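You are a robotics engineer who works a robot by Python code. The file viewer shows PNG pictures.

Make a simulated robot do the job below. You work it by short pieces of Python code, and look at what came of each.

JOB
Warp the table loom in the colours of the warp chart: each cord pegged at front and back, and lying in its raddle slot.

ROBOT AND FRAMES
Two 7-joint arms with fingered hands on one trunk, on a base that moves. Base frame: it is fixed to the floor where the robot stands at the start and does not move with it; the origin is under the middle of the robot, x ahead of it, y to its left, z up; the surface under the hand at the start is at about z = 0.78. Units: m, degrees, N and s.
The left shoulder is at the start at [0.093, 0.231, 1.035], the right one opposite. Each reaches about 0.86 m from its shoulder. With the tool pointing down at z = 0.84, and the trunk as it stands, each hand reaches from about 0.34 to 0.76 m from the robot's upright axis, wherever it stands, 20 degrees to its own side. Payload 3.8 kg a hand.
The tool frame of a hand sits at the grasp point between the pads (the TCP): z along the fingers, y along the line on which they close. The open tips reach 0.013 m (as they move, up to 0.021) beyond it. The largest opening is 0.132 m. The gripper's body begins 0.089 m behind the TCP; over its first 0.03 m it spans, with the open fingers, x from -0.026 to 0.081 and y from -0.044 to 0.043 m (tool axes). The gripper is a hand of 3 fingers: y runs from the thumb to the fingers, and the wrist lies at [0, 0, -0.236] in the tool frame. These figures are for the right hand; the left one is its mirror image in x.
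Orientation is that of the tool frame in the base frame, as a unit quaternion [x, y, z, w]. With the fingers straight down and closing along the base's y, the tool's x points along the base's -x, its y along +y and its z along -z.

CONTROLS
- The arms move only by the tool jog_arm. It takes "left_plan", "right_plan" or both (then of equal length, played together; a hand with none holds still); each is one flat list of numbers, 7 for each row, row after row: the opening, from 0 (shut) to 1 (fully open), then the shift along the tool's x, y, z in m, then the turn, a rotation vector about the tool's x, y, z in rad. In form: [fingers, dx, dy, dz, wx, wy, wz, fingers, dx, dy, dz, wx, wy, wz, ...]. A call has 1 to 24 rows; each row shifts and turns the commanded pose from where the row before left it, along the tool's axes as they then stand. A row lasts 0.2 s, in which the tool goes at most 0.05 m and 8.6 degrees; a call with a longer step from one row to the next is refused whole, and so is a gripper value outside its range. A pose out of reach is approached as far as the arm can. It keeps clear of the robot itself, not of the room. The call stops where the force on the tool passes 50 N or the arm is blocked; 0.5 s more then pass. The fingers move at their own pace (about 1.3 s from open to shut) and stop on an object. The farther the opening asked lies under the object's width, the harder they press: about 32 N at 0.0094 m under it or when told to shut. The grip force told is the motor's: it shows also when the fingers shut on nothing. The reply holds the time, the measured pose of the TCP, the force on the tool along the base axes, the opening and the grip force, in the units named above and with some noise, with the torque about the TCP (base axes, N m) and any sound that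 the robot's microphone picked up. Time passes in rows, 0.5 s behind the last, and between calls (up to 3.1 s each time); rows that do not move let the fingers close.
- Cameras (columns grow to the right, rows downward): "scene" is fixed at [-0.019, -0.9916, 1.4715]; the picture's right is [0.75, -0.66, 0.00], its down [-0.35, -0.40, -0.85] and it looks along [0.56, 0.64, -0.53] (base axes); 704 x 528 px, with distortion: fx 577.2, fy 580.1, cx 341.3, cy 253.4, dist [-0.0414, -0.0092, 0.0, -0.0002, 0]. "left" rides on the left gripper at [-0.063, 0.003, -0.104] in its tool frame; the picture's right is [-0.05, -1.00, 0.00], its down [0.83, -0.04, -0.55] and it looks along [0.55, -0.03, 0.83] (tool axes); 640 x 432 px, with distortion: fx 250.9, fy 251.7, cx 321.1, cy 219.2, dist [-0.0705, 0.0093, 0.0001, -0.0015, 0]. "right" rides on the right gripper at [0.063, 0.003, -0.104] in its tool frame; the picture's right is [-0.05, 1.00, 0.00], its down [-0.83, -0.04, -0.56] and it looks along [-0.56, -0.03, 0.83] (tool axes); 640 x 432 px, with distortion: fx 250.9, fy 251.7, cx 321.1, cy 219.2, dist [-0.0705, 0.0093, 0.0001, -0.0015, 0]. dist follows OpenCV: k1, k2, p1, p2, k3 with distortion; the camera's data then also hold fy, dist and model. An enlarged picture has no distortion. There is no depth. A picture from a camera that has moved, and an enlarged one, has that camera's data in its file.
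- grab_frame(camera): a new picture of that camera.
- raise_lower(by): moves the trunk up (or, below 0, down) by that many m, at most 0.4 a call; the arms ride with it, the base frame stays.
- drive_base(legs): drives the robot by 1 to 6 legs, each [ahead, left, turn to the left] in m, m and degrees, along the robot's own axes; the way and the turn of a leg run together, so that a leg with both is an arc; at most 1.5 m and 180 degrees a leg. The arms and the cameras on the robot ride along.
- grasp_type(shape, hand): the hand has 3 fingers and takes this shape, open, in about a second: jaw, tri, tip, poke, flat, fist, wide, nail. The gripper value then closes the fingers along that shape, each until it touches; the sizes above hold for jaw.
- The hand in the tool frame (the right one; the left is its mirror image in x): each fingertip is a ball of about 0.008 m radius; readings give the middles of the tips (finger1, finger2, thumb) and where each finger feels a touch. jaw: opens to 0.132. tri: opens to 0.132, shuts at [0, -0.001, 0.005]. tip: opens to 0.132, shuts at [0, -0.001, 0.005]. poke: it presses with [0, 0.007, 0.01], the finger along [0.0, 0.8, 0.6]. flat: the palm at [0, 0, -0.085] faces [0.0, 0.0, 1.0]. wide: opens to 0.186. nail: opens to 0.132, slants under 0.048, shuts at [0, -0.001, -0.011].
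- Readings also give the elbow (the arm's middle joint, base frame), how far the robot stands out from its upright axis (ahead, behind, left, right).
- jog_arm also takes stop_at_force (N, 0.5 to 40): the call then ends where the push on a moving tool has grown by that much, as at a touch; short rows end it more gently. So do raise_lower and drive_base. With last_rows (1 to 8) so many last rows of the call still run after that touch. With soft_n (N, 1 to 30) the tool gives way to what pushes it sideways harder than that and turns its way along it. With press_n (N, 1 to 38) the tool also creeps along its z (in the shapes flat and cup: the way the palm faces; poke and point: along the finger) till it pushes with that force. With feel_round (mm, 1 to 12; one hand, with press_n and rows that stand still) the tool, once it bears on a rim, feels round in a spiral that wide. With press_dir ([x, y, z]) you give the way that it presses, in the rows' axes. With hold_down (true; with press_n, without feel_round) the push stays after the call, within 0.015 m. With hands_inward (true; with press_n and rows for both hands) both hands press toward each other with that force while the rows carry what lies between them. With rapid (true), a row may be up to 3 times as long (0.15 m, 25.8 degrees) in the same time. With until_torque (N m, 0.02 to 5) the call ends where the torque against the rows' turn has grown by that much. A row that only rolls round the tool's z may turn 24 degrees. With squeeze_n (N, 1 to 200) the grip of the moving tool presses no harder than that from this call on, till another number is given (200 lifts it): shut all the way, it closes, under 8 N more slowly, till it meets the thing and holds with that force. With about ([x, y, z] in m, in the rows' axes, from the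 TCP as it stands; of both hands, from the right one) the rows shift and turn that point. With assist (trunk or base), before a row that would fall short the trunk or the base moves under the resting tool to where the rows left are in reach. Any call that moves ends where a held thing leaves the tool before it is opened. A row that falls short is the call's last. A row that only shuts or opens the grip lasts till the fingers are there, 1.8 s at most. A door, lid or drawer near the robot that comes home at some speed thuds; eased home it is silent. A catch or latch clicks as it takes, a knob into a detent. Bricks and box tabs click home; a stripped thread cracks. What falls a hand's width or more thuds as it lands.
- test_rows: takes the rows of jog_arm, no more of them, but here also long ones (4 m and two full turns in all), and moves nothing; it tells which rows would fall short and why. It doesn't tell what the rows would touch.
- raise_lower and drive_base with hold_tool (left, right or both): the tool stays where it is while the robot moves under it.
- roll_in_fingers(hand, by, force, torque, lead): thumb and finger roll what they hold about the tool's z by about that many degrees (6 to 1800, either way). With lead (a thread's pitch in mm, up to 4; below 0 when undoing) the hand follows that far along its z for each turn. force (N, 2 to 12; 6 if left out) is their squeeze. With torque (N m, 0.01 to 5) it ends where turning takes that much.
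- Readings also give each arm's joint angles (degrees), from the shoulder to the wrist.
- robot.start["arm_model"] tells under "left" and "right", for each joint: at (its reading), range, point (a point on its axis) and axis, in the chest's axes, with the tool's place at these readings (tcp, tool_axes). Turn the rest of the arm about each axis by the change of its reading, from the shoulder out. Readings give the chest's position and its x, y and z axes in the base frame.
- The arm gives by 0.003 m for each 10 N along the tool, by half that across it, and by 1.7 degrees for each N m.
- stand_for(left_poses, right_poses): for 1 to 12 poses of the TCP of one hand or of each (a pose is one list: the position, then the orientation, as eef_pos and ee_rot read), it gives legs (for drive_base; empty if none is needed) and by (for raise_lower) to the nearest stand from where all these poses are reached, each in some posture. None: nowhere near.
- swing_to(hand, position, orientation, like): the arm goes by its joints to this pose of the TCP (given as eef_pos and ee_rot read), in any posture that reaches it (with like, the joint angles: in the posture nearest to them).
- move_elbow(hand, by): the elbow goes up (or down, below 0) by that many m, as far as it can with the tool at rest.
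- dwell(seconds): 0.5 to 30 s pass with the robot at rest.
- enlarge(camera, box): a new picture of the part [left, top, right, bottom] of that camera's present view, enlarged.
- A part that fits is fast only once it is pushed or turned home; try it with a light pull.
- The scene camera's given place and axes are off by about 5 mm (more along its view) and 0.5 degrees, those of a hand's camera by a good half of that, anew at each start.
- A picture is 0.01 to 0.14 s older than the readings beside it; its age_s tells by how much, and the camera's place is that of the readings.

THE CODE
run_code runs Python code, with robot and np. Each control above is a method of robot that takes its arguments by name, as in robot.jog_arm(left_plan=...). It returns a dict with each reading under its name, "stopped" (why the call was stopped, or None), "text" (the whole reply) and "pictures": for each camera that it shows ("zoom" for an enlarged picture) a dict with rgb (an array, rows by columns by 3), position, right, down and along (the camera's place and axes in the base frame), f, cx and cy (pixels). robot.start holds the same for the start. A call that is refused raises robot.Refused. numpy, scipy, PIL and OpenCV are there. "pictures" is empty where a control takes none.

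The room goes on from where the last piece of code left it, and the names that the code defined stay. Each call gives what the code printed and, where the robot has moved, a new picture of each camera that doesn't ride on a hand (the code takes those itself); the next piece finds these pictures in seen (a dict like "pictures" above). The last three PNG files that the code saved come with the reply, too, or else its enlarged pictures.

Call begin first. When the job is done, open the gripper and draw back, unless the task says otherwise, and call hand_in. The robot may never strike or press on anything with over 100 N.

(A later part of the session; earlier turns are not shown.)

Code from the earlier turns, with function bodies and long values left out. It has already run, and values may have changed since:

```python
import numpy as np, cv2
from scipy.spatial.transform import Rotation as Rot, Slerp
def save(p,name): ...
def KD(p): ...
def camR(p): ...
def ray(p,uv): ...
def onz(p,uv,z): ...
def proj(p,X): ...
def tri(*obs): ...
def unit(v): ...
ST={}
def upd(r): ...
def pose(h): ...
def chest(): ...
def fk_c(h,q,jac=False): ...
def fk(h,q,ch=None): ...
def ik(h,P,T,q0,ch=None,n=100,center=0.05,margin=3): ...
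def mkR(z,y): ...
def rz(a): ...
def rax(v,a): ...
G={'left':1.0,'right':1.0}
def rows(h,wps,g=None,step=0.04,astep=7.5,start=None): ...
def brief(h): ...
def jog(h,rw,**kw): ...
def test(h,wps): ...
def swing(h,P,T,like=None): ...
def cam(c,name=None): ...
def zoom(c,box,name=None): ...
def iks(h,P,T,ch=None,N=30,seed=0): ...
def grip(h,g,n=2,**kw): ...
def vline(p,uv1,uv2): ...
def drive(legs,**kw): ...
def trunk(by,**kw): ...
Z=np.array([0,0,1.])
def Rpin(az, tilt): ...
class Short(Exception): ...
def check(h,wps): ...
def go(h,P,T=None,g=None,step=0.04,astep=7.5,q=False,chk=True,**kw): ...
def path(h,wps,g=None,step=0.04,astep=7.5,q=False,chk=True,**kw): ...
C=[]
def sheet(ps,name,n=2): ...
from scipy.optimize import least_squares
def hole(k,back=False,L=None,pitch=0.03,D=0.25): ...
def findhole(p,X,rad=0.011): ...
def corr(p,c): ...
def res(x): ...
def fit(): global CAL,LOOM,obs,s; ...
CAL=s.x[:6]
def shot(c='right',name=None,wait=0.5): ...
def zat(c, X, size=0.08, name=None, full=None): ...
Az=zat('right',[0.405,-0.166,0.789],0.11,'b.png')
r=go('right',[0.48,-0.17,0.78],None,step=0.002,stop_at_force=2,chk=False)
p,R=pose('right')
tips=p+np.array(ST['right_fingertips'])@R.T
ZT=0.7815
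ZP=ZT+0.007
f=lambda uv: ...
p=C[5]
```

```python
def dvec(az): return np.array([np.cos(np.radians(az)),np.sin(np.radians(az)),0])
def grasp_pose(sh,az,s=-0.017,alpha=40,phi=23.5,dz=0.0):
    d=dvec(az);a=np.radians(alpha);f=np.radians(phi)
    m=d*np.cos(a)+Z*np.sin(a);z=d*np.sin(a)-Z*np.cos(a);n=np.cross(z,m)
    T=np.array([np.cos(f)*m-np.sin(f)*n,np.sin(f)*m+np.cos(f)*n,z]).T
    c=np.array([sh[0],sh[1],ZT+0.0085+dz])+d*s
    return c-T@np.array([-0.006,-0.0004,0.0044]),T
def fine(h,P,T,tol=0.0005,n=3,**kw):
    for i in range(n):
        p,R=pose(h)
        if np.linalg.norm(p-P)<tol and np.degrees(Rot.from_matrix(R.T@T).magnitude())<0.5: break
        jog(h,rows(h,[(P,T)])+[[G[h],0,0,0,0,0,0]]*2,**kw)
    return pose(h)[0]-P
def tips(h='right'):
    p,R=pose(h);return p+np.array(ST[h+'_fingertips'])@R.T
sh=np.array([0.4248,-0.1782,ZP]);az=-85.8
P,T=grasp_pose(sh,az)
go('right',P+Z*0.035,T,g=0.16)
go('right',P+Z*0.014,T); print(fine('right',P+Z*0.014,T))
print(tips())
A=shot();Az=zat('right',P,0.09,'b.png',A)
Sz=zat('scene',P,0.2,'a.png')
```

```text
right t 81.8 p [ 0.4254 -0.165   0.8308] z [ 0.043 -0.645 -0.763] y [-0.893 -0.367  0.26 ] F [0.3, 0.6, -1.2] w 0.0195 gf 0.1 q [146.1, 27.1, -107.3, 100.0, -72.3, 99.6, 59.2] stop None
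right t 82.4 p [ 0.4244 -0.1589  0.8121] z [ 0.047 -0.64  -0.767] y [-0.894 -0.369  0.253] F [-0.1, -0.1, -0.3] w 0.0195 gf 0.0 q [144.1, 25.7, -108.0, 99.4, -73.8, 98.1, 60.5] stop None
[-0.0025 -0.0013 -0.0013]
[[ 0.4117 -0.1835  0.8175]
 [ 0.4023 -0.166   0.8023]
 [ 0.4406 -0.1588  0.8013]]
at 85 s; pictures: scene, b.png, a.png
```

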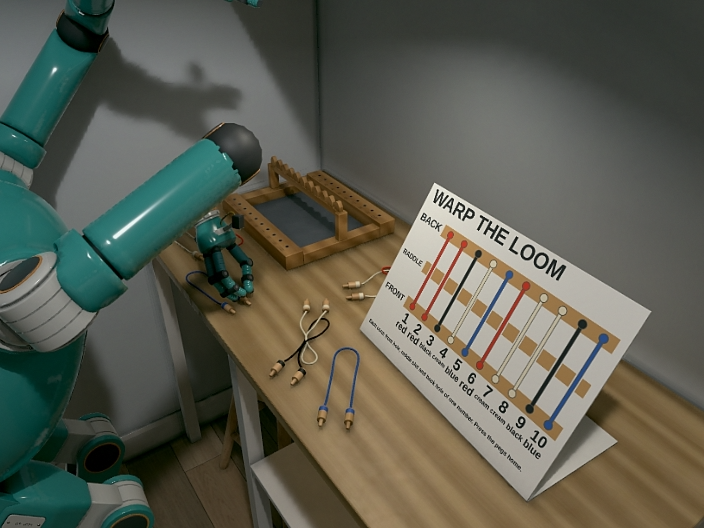

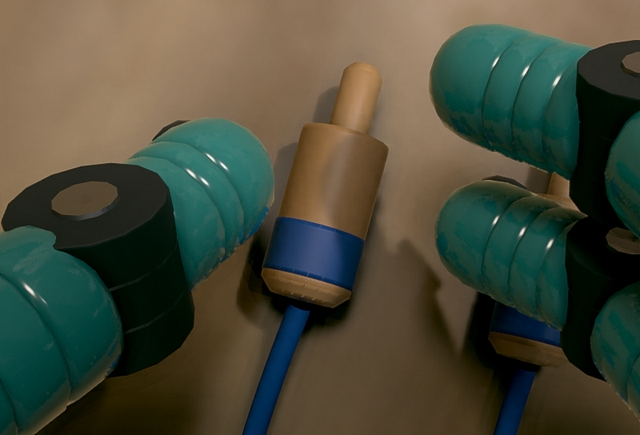

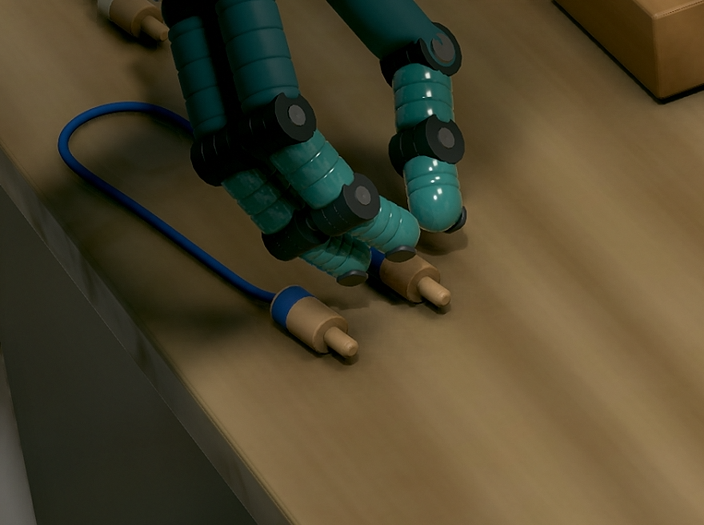

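```python
Pt=P+Z*0.016
def err():
    p,R=pose('right');return ((p-Pt)*1000).round(1),np.degrees(Rot.from_matrix(R@T.T).as_rotvec()).round(2)
print(err())
for i in range(4):
    jog('right',rows('right',[(Pt,T)])); print('move',err())
    upd(robot.dwell(seconds=0.5)); print(' dwell',err())
    jog('right',[[G['right'],0,0,0,0,0,0]]*2); print(' zero',err())
```

```text
(array([-2.4, -1.2, -3.3]), array([ 0.21, -0.19, -0.14]))
move (array([ 0.5, -0.7,  1.4]), array([-0.15,  0.19, -0.08]))
 dwell (array([ 0.4, -0.9,  1.6]), array([-0.27,  0.23, -0.16]))
 zero (array([ 0.4, -0.9,  1.6]), array([-0.27,  0.23, -0.16]))
move (array([ 0.7,  0.4, -0. ]), array([ 0.23, -0.11,  0.54]))
 dwell (array([0.9, 0.5, 0.2]), array([ 0.22, -0.16,  0.4 ]))
 zero (array([1. , 0.5, 0.2]), array([ 0.22, -0.16,  0.4 ]))
move (array([ 0.6,  1.5, -1.4]), array([-0.15,  0.19, -0.08]))
 dwell (array([ 0.5,  1.4, -1.4]), array([-0.25,  0.19, -0.25]))
 zero (array([ 0.5,  1.4, -1.3]), array([-0.25,  0.19, -0.25]))
move (array([ 0.3, -0.8, -0.5]), array([ 0.17, -0.04, -0.19]))
 dwell (array([ 0.3, -1. , -0.4]), array([ 0.17, -0.04, -0.19]))
 zero (array([ 0.3, -1. , -0.5]), array([ 0.17, -0.04, -0.19]))
at 91 s; pictures: scene
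```

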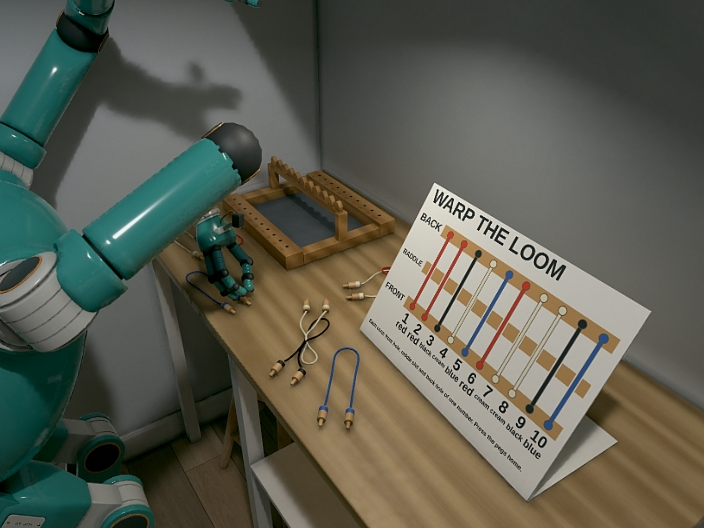

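```python
def shift(h,d,g=None,step=0.04,**kw):
    p,R=pose(h);return jog(h,rows(h,[(p+np.array(d),R)],g,step),**kw)
def fine(h,P,tol=0.0005,n=4,gain=0.6,mask=np.ones(3)):
    for i in range(n):
        e=(P-pose(h)[0])*mask
        if np.linalg.norm(e)<tol: break
        shift(h,e*gain)
    return ((pose(h)[0]-P)*1000).round(1)
print(fine('right',Pt))
A=shot();Az=zat('right',P,0.09,None,A)
def drawpeg(p,sh,d,img=None,col=(0,255,0)):
    im=(p['rgb'] if img is None else img).copy()
    e1=unit(np.cross(d,sh-p['position']));e2=np.cross(d,e1)
    prof=[(-0.026,0.0045),(-0.0235,0.007),(0,0.007),(0,0.003),(0.010,0.003),(0.012,0.0015)]
    pts=[sh+d*s+e1*r for s,r in prof]+[sh+d*s-e1*r for s,r in prof[::-1]]
    cv2.polylines(im,[np.round(proj(p,pts)*8).astype(np.int32)],True,col,1,cv2.LINE_AA,3)
    return im
im=drawpeg(Az,sh,dvec(az))
for t in tips():
    uv=proj(Az,t);cv2.circle(im,tuple(int(x) for x in uv),int(0.008/((t-Az['position'])@Az['along'])*Az['f']),(255,255,0),1)
save(im,'a.png')
r=shift('right',[0,0,-0.018],step=0.002,stop_at_force=1.5);brief('right');print(tips(),pose('right')[0]-P)
A=shot();Az=zat('right',P,0.09,'b.png',A)
```

```text
[ 0.4 -0.5 -0.6]
right t 95.9 p [ 0.4259 -0.1633  0.7994] z [ 0.048 -0.64  -0.767] y [-0.893 -0.371  0.254] F [-0.3, -1.4, 0.8] w 0.0201 gf 0.1 q [142.8, 25.6, -108.6, 99.5, -75.1, 97.3, 61.0] stop stopped in row 10 (right hand): the force on the tool changed by as much as was asked; the commanded pose now lies on the row's line, as far along as the tool got
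[[ 0.4145 -0.1829  0.8072]
 [ 0.405  -0.1654  0.792 ]
 [ 0.4433 -0.1582  0.791 ]] [ 0.0002 -0.0007  0.0024]
at 96 s; pictures: scene, a.png, b.png
```

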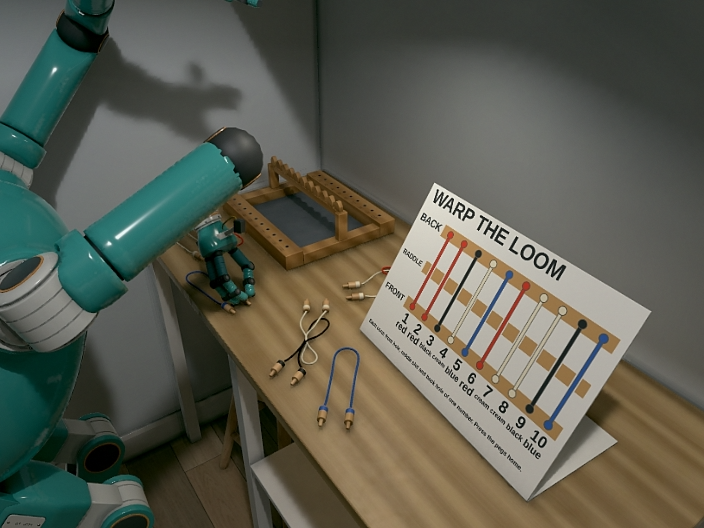

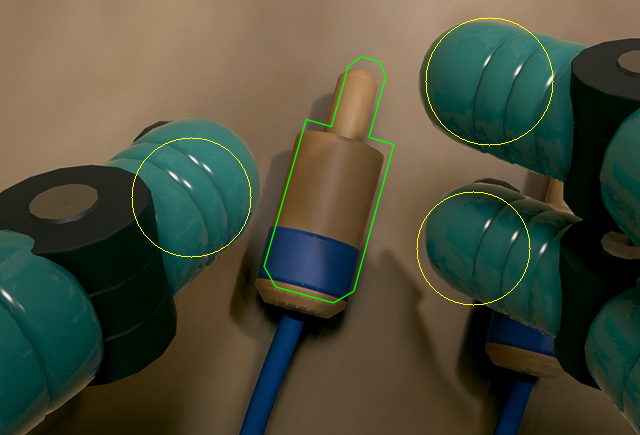

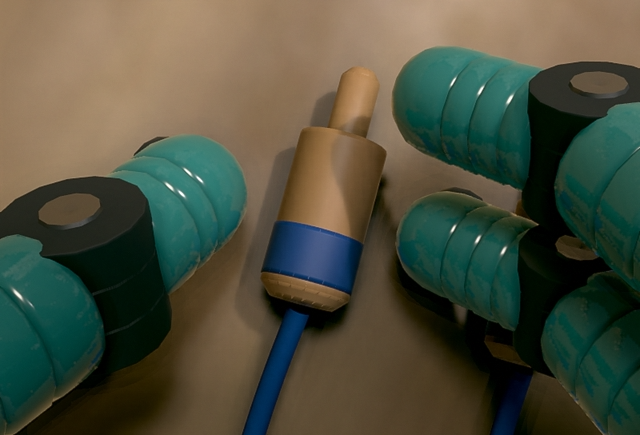

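```python
r=grip('right',0.0,squeeze_n=6);brief('right');print(ST['right_fingertips'],[k for k in r if 'touch' in k]); print([l for l in r['text'].split('\n') if 'touch' in l or 'sound' in l or 'hear' in l])
def hz(name=None,box=(235,135,395,280)):
    z=zoom('right',box,name);z['tool']=pose('right');return corr(z,CAL)
a=hz()
shift('right',[0,0,0.03],step=0.005);brief('right');print(ST['right_fingertips'])
b=hz();c=zat('scene',pose('right')[0],0.2)
sheet([a,b],'a.png');save(c,'b.png')
```

```text
right t 97.9 p [ 0.4259 -0.1633  0.7994] z [ 0.048 -0.636 -0.77 ] y [-0.893 -0.373  0.252] F [0.2, -0.1, 1.0] w 0.0051 gf 3.0 q [142.8, 25.6, -108.6, 99.5, -75.1, 97.3, 60.9] stop None
[[0.0119, 0.0057, 0.004], [-0.0122, 0.0123, 0.0057], [0.0001, -0.0106, 0.0032]] ['right_touch']
['right_touch: [-, [-0.0107, 0.0066, 0.0075], [-0.0059, -0.0051, 0.0068]]']
right t 99.1 p [ 0.4266 -0.1638  0.8088] z [ 0.048 -0.636 -0.77 ] y [-0.893 -0.373  0.252] F [0.0, -0.1, 0.3] w 0.0001 gf 4.7 q [143.5, 26.2, -108.0, 100.0, -74.5, 98.0, 60.8] stop stopped in row 4 (right hand): the held thing left the tool; the commanded pose is now the measured one
[[0.0117, 0.0043, 0.0057], [-0.0115, 0.0068, 0.0047], [0.0001, -0.0062, 0.004]]
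at 99 s; pictures: scene, a.png, b.png
```

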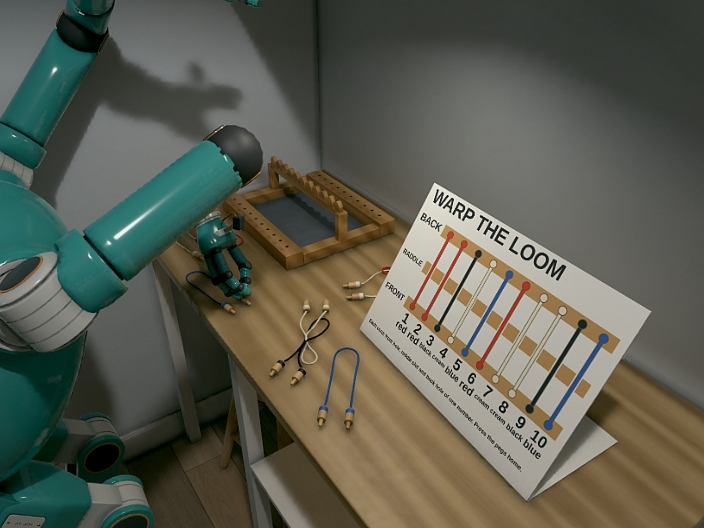

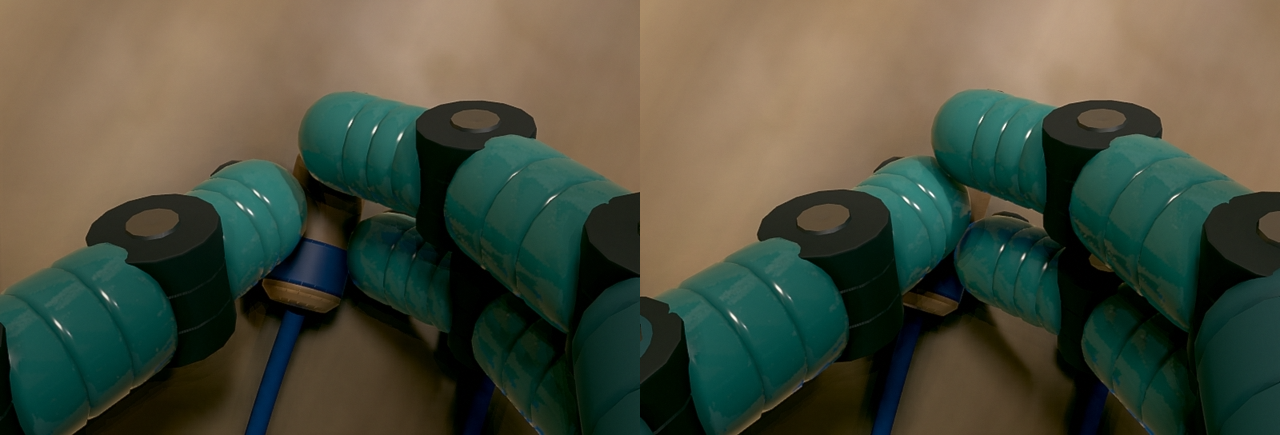

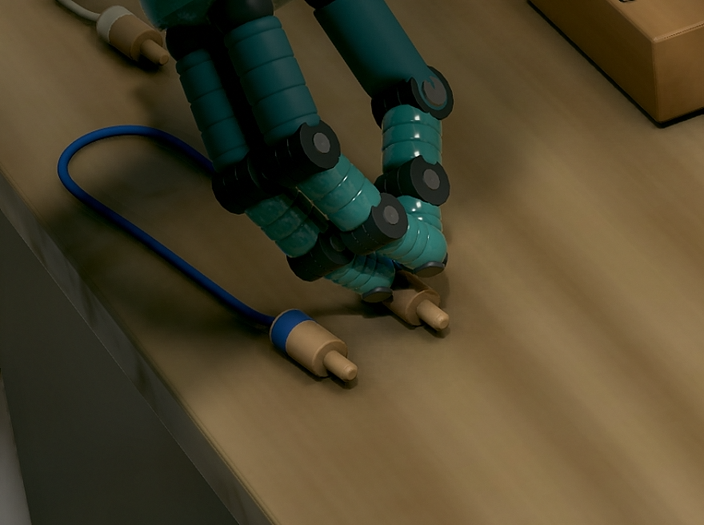

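```python
lib3=r'''
PEG=dict(r=0.007,rp=0.003,L=0.012,b0=-0.0151,b1=-0.0232,top=-0.0235)
def contour(p,sh,d,M=None):
    M=M or PEG;c=np.array(p['position']);pts=[];tan=[]
    w=c-sh;wp=w-d*(w@d);D=np.linalg.norm(wp);e2=wp/D;e1=np.cross(d,e2)
    def sil(r,s0,s1,n):
        ca=r/D;sa=np.sqrt(1-ca*ca)
        for sg in(1,-1):
            for s in np.linspace(s0,s1,n): pts.append(sh+d*s+r*(e2*ca+sg*e1*sa));tan.append(d)
    def arc(r,s,a0,a1,n):
        for a in np.radians(np.linspace(a0,a1,n)):
            pts.append(sh+d*s+r*(e2*np.cos(a)+e1*np.sin(a)));tan.append(-e2*np.sin(a)+e1*np.cos(a))
    el=(w@d)/D
    sil(M['r'],M['top']+0.001,-0.001,14)
    s0=max(0.001,-el*0.0075+0.001) if el<0 else max(0.001,el*0.007+0.001)
    if s0<M['L']-0.003: sil(M['rp'],s0,M['L']-0.0025,7)
    arc(M['r'],M['b0'],-72,72,14);arc(M['r'],M['b1'],-72,72,10);arc(M['r'],0,-72,72,12)
    return np.array(pts),np.array(tan)
def prep(p):
    if '_g' not in p:
        im=p['rgb'].astype(np.float32);l=np.log(cv2.GaussianBlur(im,(0,0),1.2)+12)
        ch=np.dstack([l.mean(2),2.5*(l[...,0]-l[...,2]),2.5*(l[...,0]-l[...,1])])
        b=cv2.GaussianBlur(im,(0,0),1.2)
        teal=(b[...,1]>b[...,0]*1.25+2)&(b[...,1]>b[...,2]*0.85)
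        teal=cv2.morphologyEx(teal.astype(np.uint8),cv2.MORPH_OPEN,np.ones((5,5),np.uint8))
        p['_g']=(ch,cv2.dilate(teal,np.ones((7,7),np.uint8)))
    return p['_g']
def edge_scan(p,sh,d,rng,M=None):
    ch,teal=prep(p);X,Tn=contour(p,sh,d,M);uv=proj(p,X);t=proj(p,X+Tn*1e-4)-uv;t/=np.linalg.norm(t,axis=1)[:,None]
    n=np.c_[-t[:,1],t[:,0]];sc=p['f']/((sh-p['position'])@p['along']);k=max(3,int(rng*sc));ss=np.arange(-k-1,k+2)
    Q=(uv[:,None]+n[:,None]*ss[None,:,None]).astype(np.float32)
    v=cv2.remap(ch,Q[...,0],Q[...,1],cv2.INTER_LINEAR,borderMode=cv2.BORDER_REPLICATE)
    m=cv2.remap(teal,Q[...,0],Q[...,1],cv2.INTER_NEAREST,borderValue=1)[:,1:-1]
    g=np.linalg.norm(v[:,2:]-v[:,:-2],axis=2)*(m==0)
    return uv,n,g,k,sc,m
def edge_score(p,sh,d):
    uv,n,g,k,sc,m=edge_scan(p,sh,d,0.0003)
    return np.minimum(g.max(1),0.25).mean()
def edge_match(p,sh,d,rng,M=None):
    uv,n,g,k,sc,m=edge_scan(p,sh,d,rng,M)
    ss=np.arange(-k,k+1);j=(np.minimum(g,0.3+0.1*g)*np.exp(-0.5*(ss/(k*0.9))**2)).argmax(1);gm=g[np.arange(len(j)),j]
    ok=(gm>0.035)&(j>0)&(j<2*k)&(m[:,k]==0)
    return uv+n*ss[j][:,None],n,ok*np.minimum(gm/0.12,1),sc
def fitpeg(ps,sh,d,mode='free',rngs=(0.002,0.0015,0.001,0.0006,0.0004,0.0004),prior=None):
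    sh=np.array(sh,float);d=unit(d);sh0=sh.copy()
    for rng in rngs:
        ms=[edge_match(p,sh,d,rng) for p in ps]
        if mode=='flat':
            un=lambda x:(sh+np.r_[x[:2],0]*1e-3,rax(Z,np.degrees(x[2]*0.05))@d);nx=3
        else:
            a=unit(np.cross(d,[0.3,0.5,0.81]));b=np.cross(d,a)
            un=lambda x:(sh+x[:3]*1e-3,unit(d+(a*x[3]+b*x[4])*0.05));nx=5
        def res(x):
            s,dd=un(x);o=[]
            for p,(q,n,w,sc) in zip(ps,ms):
                X,_=contour(p,s,dd)
                if len(X)!=len(q): X=contour(p,sh,d)[0]+(s-sh)
                o.append(((proj(p,X)-q)*n).sum(1)/sc*1000*w)
            o.append(x*0.02)
            if prior: o.append(prior(s,dd))
            return np.concatenate(o)
        r=least_squares(res,np.zeros(nx),loss='cauchy',f_scale=max(0.1,rng*200),diff_step=None,max_nfev=25)
        sh,d=un(r.x)
    w=np.concatenate([m[2] for m in ms]);e=np.abs(r.fun[:len(w)])
    return sh,d,round(float(((e<0.2)&(w>0)).mean()),2)
def drawpeg(p,sh,d,img=None,col=(0,255,0)):
    im=(p['rgb'] if img is None else img).copy()
    for u in proj(p,np.vstack([contour(p,sh,d)[0],sh+d*PEG['L']])):
        if np.abs(u).max()<5000: cv2.circle(im,tuple(int(x*8) for x in u),10,col,-1,cv2.LINE_AA,3)
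    return im
def azof(d): return float(np.degrees(np.arctan2(d[1],d[0])))
'''
open('lib3.py','w').write(lib3);exec(lib3)
grip('right',0.16,squeeze_n=200);shift('right',[0,0,0.02]);grip('right',0.6)
Vs=[]
for off,a_,tl in (([0,0.0,0.03],-86,35),([0,0,0.03],-86,-10),([0,0,0.03],-150,-5)):
    go('right',sh+np.array(off),Rpin(a_,tl),q=True);A=shot();Vs.append(zat('right',sh+dvec(az)*-0.007,0.07,None,A))
for v in Vs: print(fitpeg([v],sh,dvec(az),'flat'))
s1,d1,sc=fitpeg(Vs,sh,dvec(az));print(s1,d1,sc)
sheet([drawpeg(v,s1,d1) for v in Vs],'a.png',3)
```

```text
(array([ 0.4252, -0.177 ,  0.7885]), array([ 0.0407, -0.9992,  0.    ]), 0.95)
(array([ 0.4258, -0.179 ,  0.7885]), array([ 0.0407, -0.9992,  0.    ]), 0.92)
(array([ 0.4245, -0.1779,  0.7885]), array([ 0.0389, -0.9992,  0.    ]), 0.99)
[ 0.4257 -0.177   0.7861] [ 0.0378 -0.9993  0.0054] 0.86
at 109 s; pictures: scene, a.png
```

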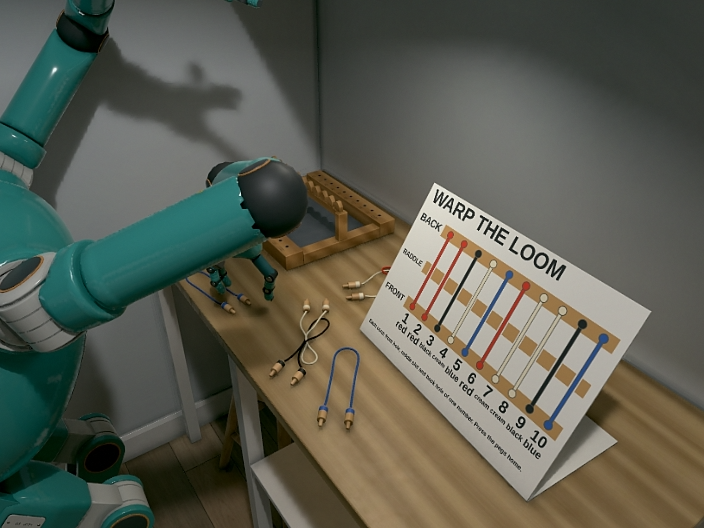

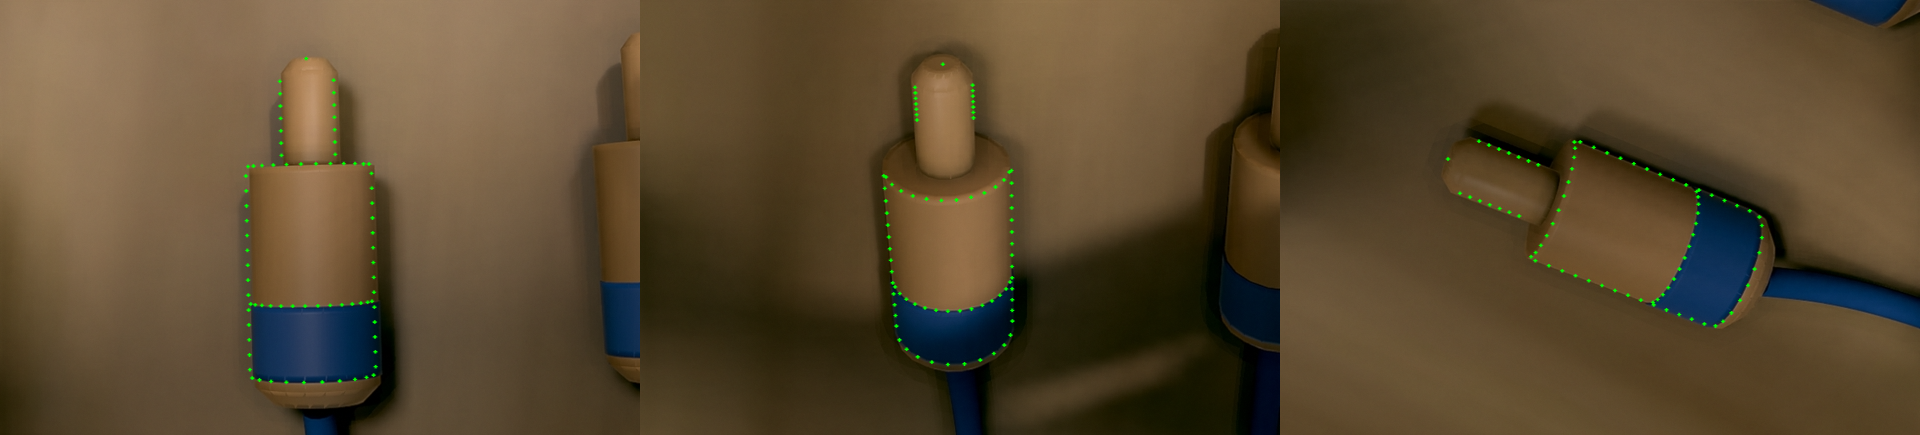

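```python
ZT=0.780;ZP=0.787
go('right',[0.46,-0.21,0.83],Rpin(-135,0),q=True)
ims=[]
for shp in ('jaw','tip','nail'):
    upd(robot.grasp_type(shape=shp,hand='right'));grip('right',0.15)
    go('right',[0.46,-0.21,0.80],Rpin(-135,0),q=True)
    r=shift('right',[0,0,-0.03],step=0.002,stop_at_force=2);
    print(shp,pose('right')[0],ST['right_contact_force'],ST['right_fingertips'],tips()[:,2],ST.get('right_touch'))
    ims.append(zat('scene',pose('right')[0]+Z*0.03,0.2));ims.append(hz(box=(190,110,450,300)))
    go('right',[0.46,-0.21,0.82],Rpin(-135,0),q=True)
sheet(ims[0::2]+ims[1::2],'a.png',3)
```

```text
jaw [ 0.4602 -0.2112  0.7948] [-0.2, 0.3, -0.2] [[0.012, 0.017, 0.0056], [-0.0119, 0.0178, 0.0049], [-0.0007, -0.0184, 0.0032]] [0.7891 0.7899 0.7916] [None, None, [0.0003, -0.0208, 0.0153]]
tip [ 0.4596 -0.2087  0.7952] [-0.2, 0.4, 0.1] [[0.0128, 0.0174, 0.005], [-0.0118, 0.0177, 0.0056], [-0.0004, -0.0188, 0.0037]] [0.7902 0.7895 0.7916] [None, None, [0.0003, -0.0208, 0.0153]]
nail [ 0.4601 -0.2112  0.7775] [-1.3, 0.0, 1.5] [[0.0111, 0.0179, -0.0111], [-0.0119, 0.0183, -0.0113], [0.0004, -0.0183, -0.0122]] [0.7887 0.7889 0.7896] [None, None, [-0.0002, -0.0189, -0.0039]]
at 131 s; pictures: scene
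```

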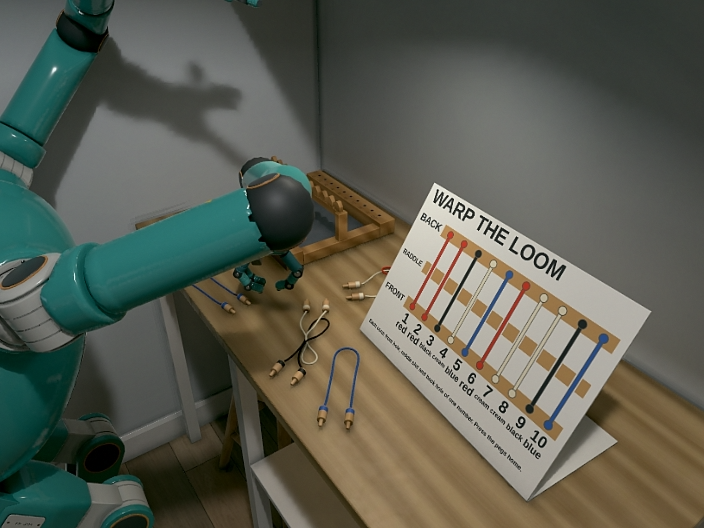

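View /workdir/runs/start0/a.png

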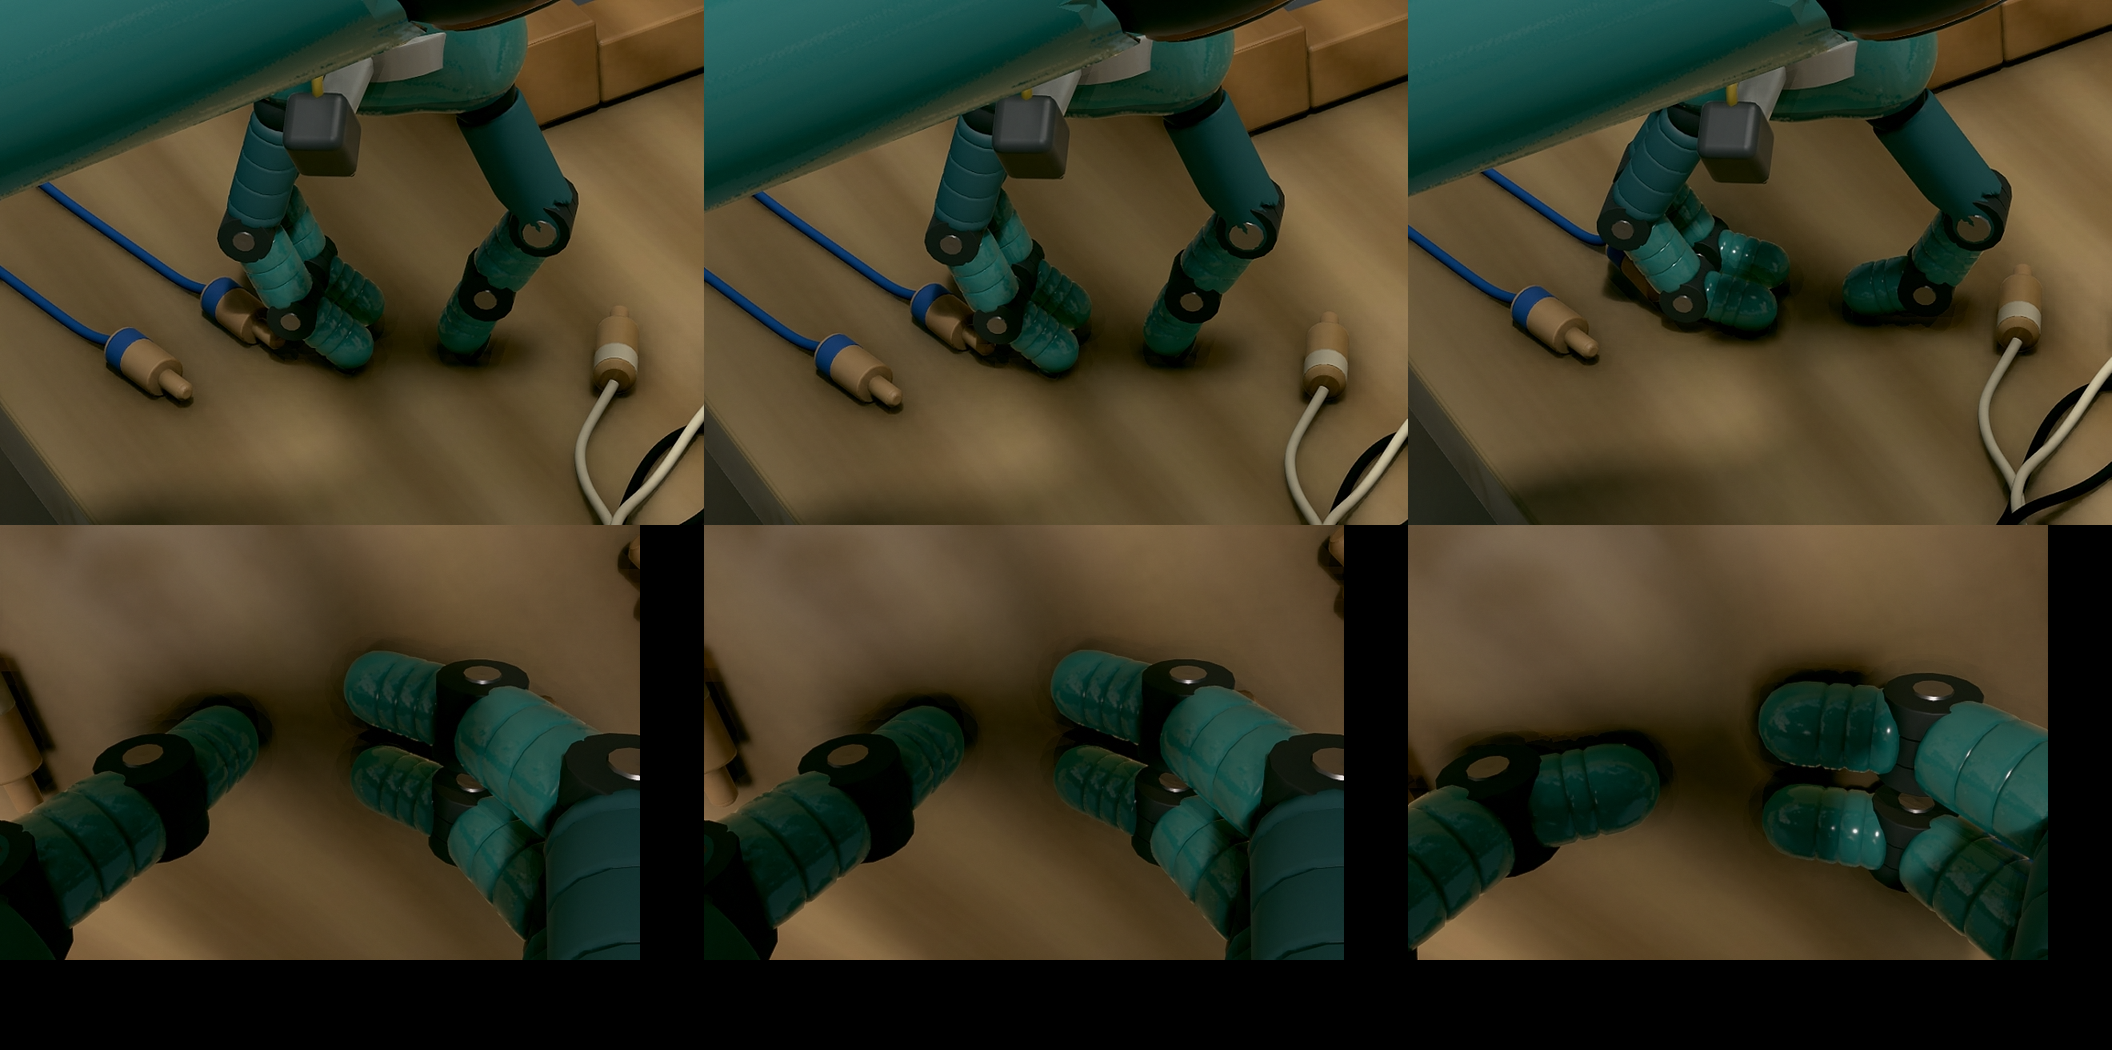

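```python
upd(robot.grasp_type(shape='tip',hand='right'));grip('right',0.3)
def look_peg(sh,az,size=0.07):
    A=shot();z=zat('right',sh+dvec(az)*-0.007,size,None,A)
    best=max(((edge_score(z,sh+np.array([dx,dy,0])*1e-3,dvec(az+da)),dx,dy,da) for dx in range(-4,5,1) for dy in range(-4,5,1) for da in(-6,0,6)))
    s,d,sc=fitpeg([z],sh+np.array([best[1],best[2],0])*1e-3,dvec(az+best[3]),'flat',rngs=(0.001,0.0007,0.0005,0.0004))
    return s,azof(d),sc,z
def grasp_pose(sh,az,s=-0.017,alpha=40,phi=23.5,roll=0,h=0.011):
    d=dvec(az);a=np.radians(alpha);f=np.radians(phi)
    m=d*np.cos(a)+Z*np.sin(a);z=d*np.sin(a)-Z*np.cos(a);n=np.cross(z,m)
    T=rax(d,roll)@np.array([np.cos(f)*m-np.sin(f)*n,np.sin(f)*m+np.cos(f)*n,z]).T
    c=np.array([sh[0],sh[1],ZT+h])+d*s
    return c-T@np.array([-0.006,-0.0004,0.0044]),T
def press(h,n,dirw=(0,0,-1),g=None,nrows=3,**kw):
    R=pose(h)[1];g=G[h] if g is None else g
    return jog(h,[[g,0,0,0,0,0,0]]*nrows,press_n=n,press_dir=[float(x) for x in R.T@unit(dirw)],**kw)
def stat(tag=''):
    print(tag,'p',pose('right')[0],'F',ST['right_contact_force'],'w',ST['right_width'],'gf',ST['right_grip_force'],'tipz',(tips()[:,2]-ZT).round(4),'touch',ST.get('right_touch'),ST['stopped'] or '')
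sh=np.array([0.4257,-0.177,ZP]);az=-87.8
P,T=grasp_pose(sh,az,roll=4);print((T@np.array([[-0.012,0.0137,0.005],[0,-0.0137,0.004]]).T)[2])
go('right',P+Z*0.03,T,q=True);go('right',P+Z*0.012,T,g=0.14,q=True)
sh,az,sc,z=look_peg(sh,az);print(sh,az,sc)
P,T=grasp_pose(sh,az,roll=4);print(fine('right',P+Z*0.01))
shift('right',[0,0,-0.014],step=0.002,stop_at_force=2);stat('down')
grip('right',0.095);stat('near')
press('right',3,nrows=6);stat('press');a=hz()
press('right',3,g=0.0,squeeze_n=5);stat('shut');b=hz()
shift('right',[0,0,0.025],step=0.004);stat('lift');c=hz()
sheet([a,b,c],'a.png',3)
```

```text
[-0.0086 -0.0057]
[ 0.4256 -0.1758  0.787 ] -87.54286530660261 0.99
[-0.9 -0.1 -2.1]
down p [ 0.4246 -0.1593  0.799 ] F [0.8, -0.2, 0.8] w 0.0183 gf 0.0 tipz [0.025  0.0099 0.0127] touch [None, None, [-0.0046, -0.0199, 0.0152]] stopped in row 8 (right hand): the force on the tool changed by as much as was asked; the commanded pose now lies on the row's line, as far along as the tool got
near p [ 0.4248 -0.1591  0.7994] F [1.1, 0.2, 1.7] w 0.0127 gf 0.1 tipz [0.025  0.0112 0.0136] touch [None, [-0.0154, 0.0134, 0.0151], None] 
press p [ 0.4248 -0.1592  0.7991] F [1.1, 0.8, 3.3] w 0.0121 gf 0.0 tipz [0.0248 0.0109 0.013 ] touch [None, [-0.016, 0.0128, 0.0144], None] 
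shut p [ 0.4254 -0.1596  0.7992] F [0.0, 0.2, 3.2] w 0.0023 gf 5.6 tipz [0.0246 0.01   0.0147] touch [None, [-0.0119, 0.0101, 0.0086], [-0.0046, -0.0028, 0.0064]] 
lift p [ 0.4247 -0.1585  0.8081] F [0.0, -0.7, 0.8] w 0.0 gf 3.4 tipz [0.0347 0.019  0.0249] touch [None, [-0.0119, 0.0101, 0.0086], [-0.0046, -0.0028, 0.0064]] stopped in row 5 (right hand): the held thing left the tool; the commanded pose is now the measured one
at 147 s; pictures: scene, a.png
```

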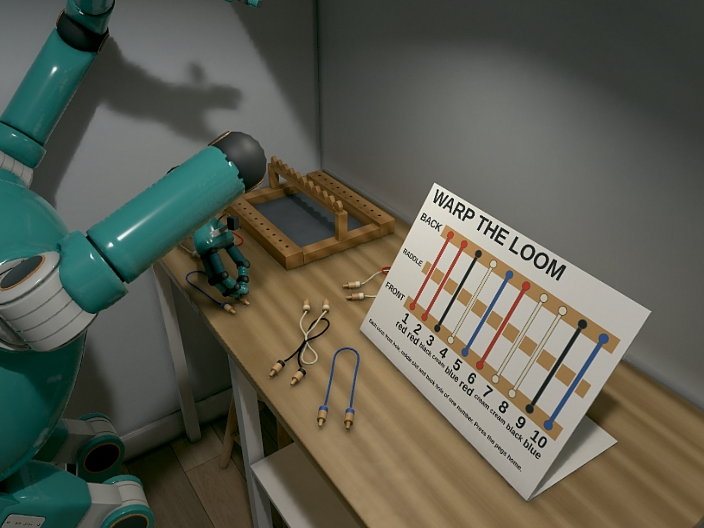

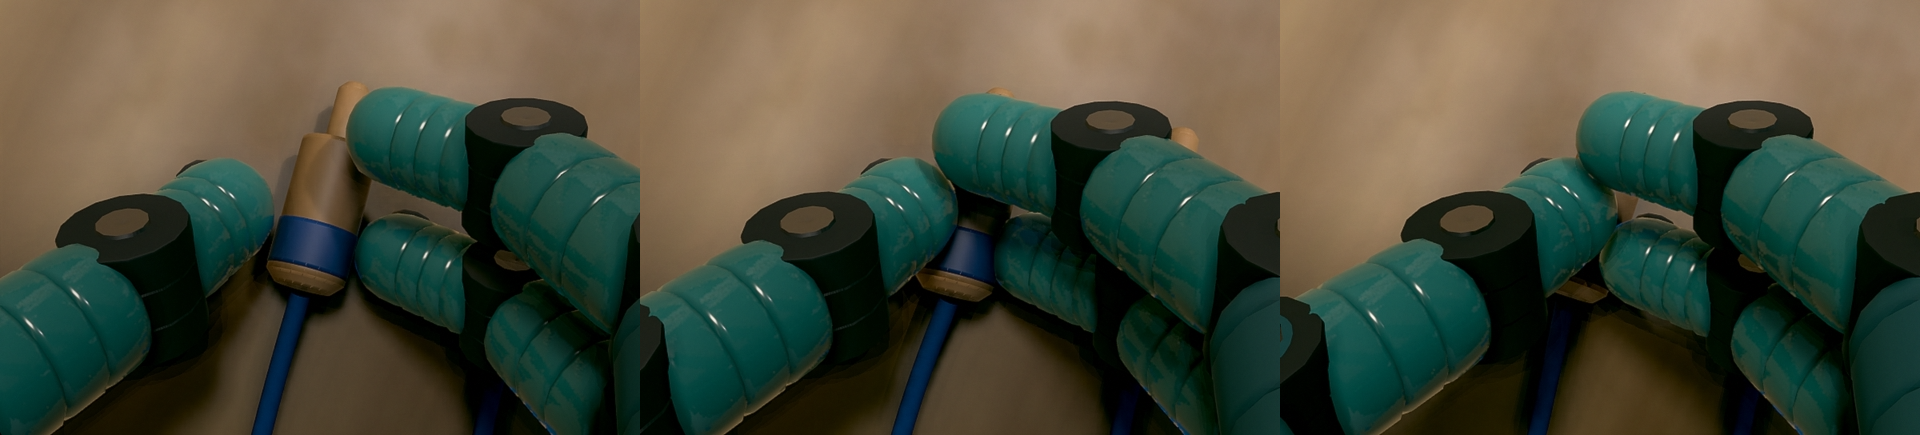

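```python
shift('right',[0,0,0.025])
upd(robot.grasp_type(shape='nail',hand='right'));grip('right',0.18,squeeze_n=200)
def nail_pose(sh,az,s=-0.012,h=0.0):
    c=np.array([sh[0],sh[1],ZT+h])+dvec(az)*s
    return c,Rpin(az,0)
P,T=nail_pose(sh,az)
go('right',P+Z*0.035,T,q=True)
sh,az,sc,z=look_peg(sh,az);print(sh,az,sc)
o,oz,sc,z2=look_peg(np.array([0.385,-0.181,ZP]),-86);print(o,oz,sc)
sheet([drawpeg(z,sh,dvec(az)),drawpeg(z2,o,dvec(oz))],'a.png')
```

```text
[ 0.4245 -0.1747  0.787 ] -91.3507727743642 0.94
[ 0.3884 -0.1806  0.787 ] -84.407846314474 0.45
at 154 s; pictures: scene, a.png
```

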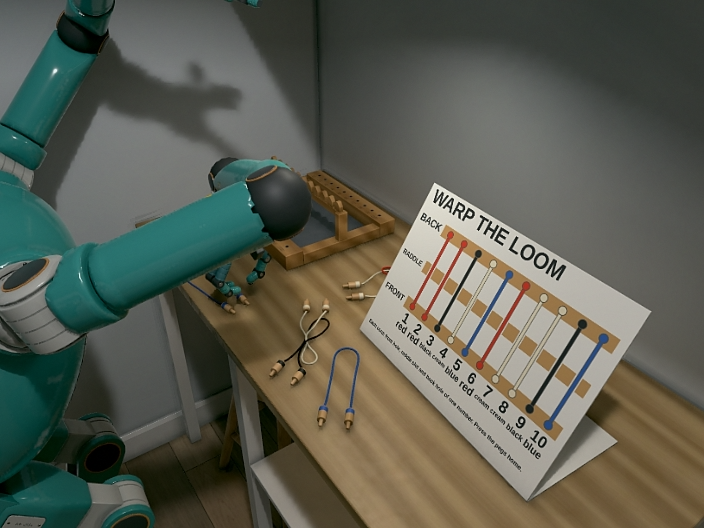

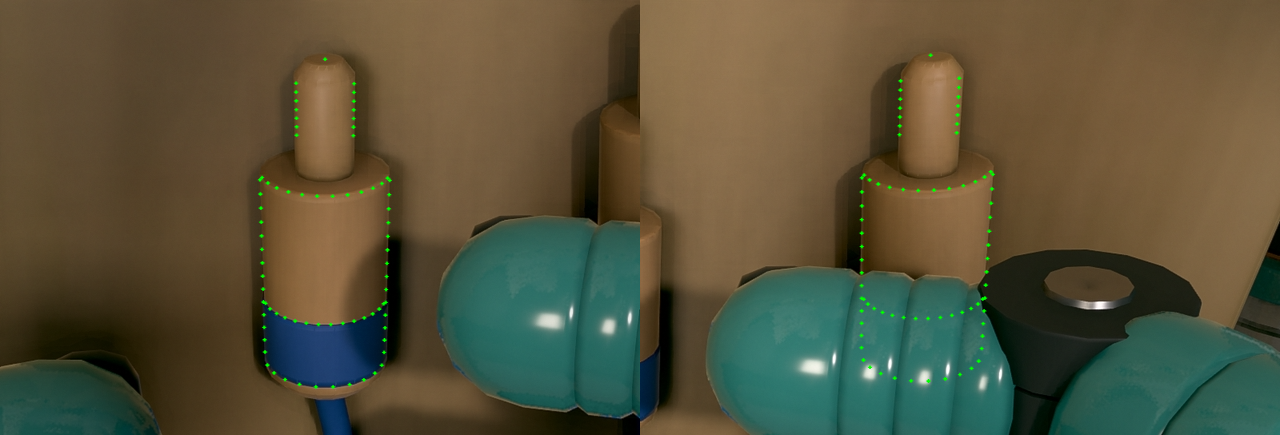

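```python
shift('right',[0,0,0.015])
upd(robot.grasp_type(shape='tip',hand='right'));grip('right',0.15)
P,T=nail_pose(sh,az,h=0.015); T=rax(dvec(az),2.5)@T
go('right',P+Z*0.012,T,q=True);print(fine('right',P+Z*0.01,mask=np.array([1,1,0])))
shift('right',[0,0,-0.016],step=0.002,stop_at_force=2);stat('down')
press('right',3,nrows=4);stat('press');a=hz()
press('right',3,g=0.0,squeeze_n=4);stat('shut');b=hz();print(ST['right_fingertips'])
shift('right',[0,0,0.025],step=0.004);stat('lift');c=hz();print(ST['right_fingertips'])
sheet([a,b,c],'a.png',3)
```

```text
[-0.2  0.5  3.5]
down p [ 0.4252 -0.1623  0.7945] F [0.4, 0.1, -0.6] w 0.0205 gf 0.1 tipz [0.008  0.0081 0.0116] touch [[0.0088, 0.0179, 0.0133], None, None] stopped in row 9 (right hand): the force on the tool changed by as much as was asked; the commanded pose now lies on the row's line, as far along as the tool got
press p [ 0.425  -0.1623  0.7946] F [0.5, 0.3, 3.2] w 0.0196 gf 0.1 tipz [0.0081 0.0082 0.0117] touch [[0.0112, 0.0161, 0.0139], [-0.0123, 0.016, 0.0146], None] 
shut p [ 0.4255 -0.1619  0.7949] F [-0.5, -0.5, 2.4] w 0.0086 gf 4.1 tipz [0.008  0.0078 0.0119] touch [[0.0119, 0.0071, 0.0071], [-0.0124, 0.0088, 0.0098], [0.0003, -0.0075, 0.0055]] 
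[[0.0121, 0.0121, 0.0064], [-0.0121, 0.013, 0.0065], [-0.0002, -0.0138, 0.0036]]
lift p [ 0.4271 -0.1607  0.8164] F [0.3, -0.3, -0.2] w 0.0 gf 4.0 tipz [0.0305 0.0312 0.0322] touch [[0.0119, 0.0071, 0.0071], [-0.0124, 0.0088, 0.0098], [0.0003, -0.0075, 0.0055]] stopped in row 7 (right hand): the held thing left the tool; the commanded pose is now the measured one
[[0.0117, 0.0066, 0.0057], [-0.0121, 0.0066, 0.0049], [-0.0005, -0.0073, 0.0045]]
at 167 s; pictures: scene, a.png
```

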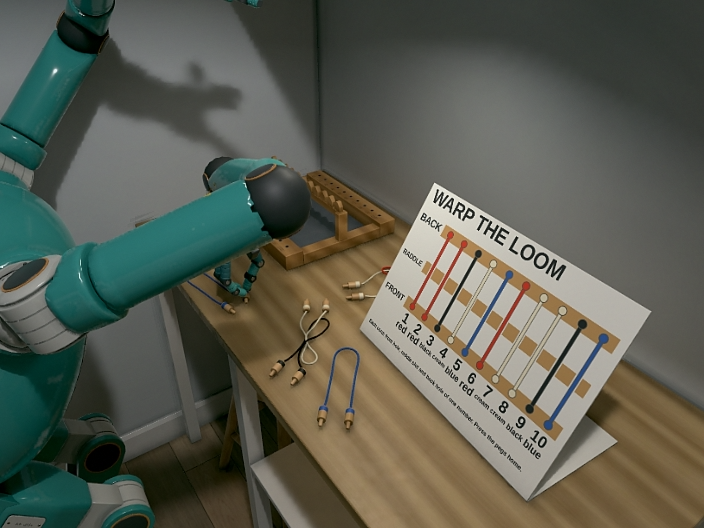

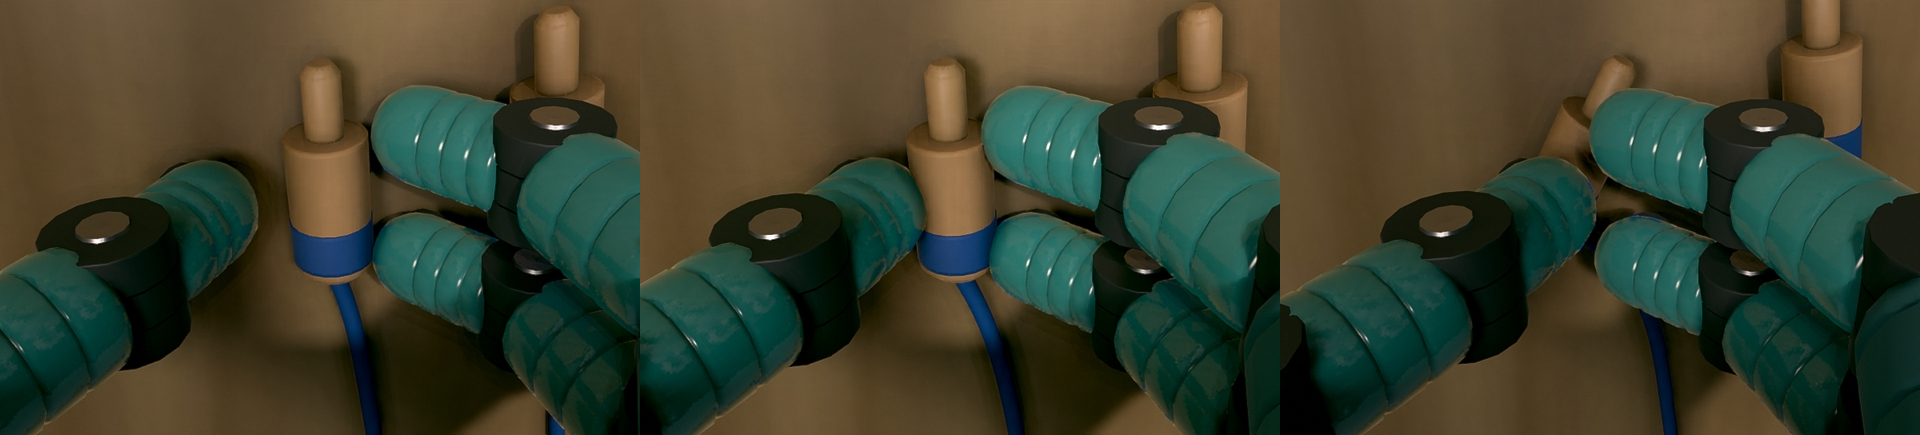

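```python
def topview(p,c,size=0.2,z=None,n=600,name=None,grid=0.02):
    # metric view from above: up = +x, left = +y
    z=ZP if z is None else z
    t=(np.arange(n)+0.5)/n*size-size/2
    X=np.stack([np.tile((c[0]-t)[:,None],(1,n)),np.tile((c[1]-t)[None],(n,1)),np.full((n,n),z)],-1).reshape(-1,3)
    Xc=(X-p['position'])@camR(p);K,D=KD(p);x=Xc[:,0]/Xc[:,2];y=Xc[:,1]/Xc[:,2];r2=x*x+y*y
    k=1+D[0]*r2+D[1]*r2*r2;xd=x*k+2*D[2]*x*y+D[3]*(r2+2*x*x);yd=y*k+D[2]*(r2+2*y*y)+2*D[3]*x*y
    u=K[0,0]*xd+K[0,2];v=K[1,1]*yd+K[1,2];u[Xc[:,2]<0.01]=-9
    im=cv2.remap(p['rgb'],u.reshape(n,n).astype(np.float32),v.reshape(n,n).astype(np.float32),cv2.INTER_CUBIC)
    im=np.clip(255*(im/255.)**0.75,0,255).astype(np.uint8)
    if grid:
        for g in np.arange(np.ceil((c[0]-size/2)/grid)*grid,c[0]+size/2,grid):
            r=int((c[0]+size/2-g)/size*n);cv2.putText(im,'%.2f'%g,(1,r+4),0,0.38,(255,255,0),1,cv2.LINE_AA)
            for g2 in np.arange(np.ceil((c[1]-size/2)/grid)*grid,c[1]+size/2,grid):
                cc=int((c[1]+size/2-g2)/size*n);cv2.circle(im,(cc,r),1,(0,255,255),-1)
        for g2 in np.arange(np.ceil((c[1]-size/2)/grid)*grid,c[1]+size/2,grid):
            cc=int((c[1]+size/2-g2)/size*n);cv2.putText(im,'%.2f'%g2,(cc-18,11),0,0.38,(255,255,0),1,cv2.LINE_AA)
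    if name: save(im,name)
    return im
grip('right',1.0,squeeze_n=200)
go('right',[0.42,-0.19,0.84],Rpin(-90,25),q=True)
A=shot();z=zat('right',[0.41,-0.16,ZP],0.17,None,A)
topview(z,[0.41,-0.16],0.16,name='a.png')
```

```text
at 170 s; pictures: scene, a.png
```

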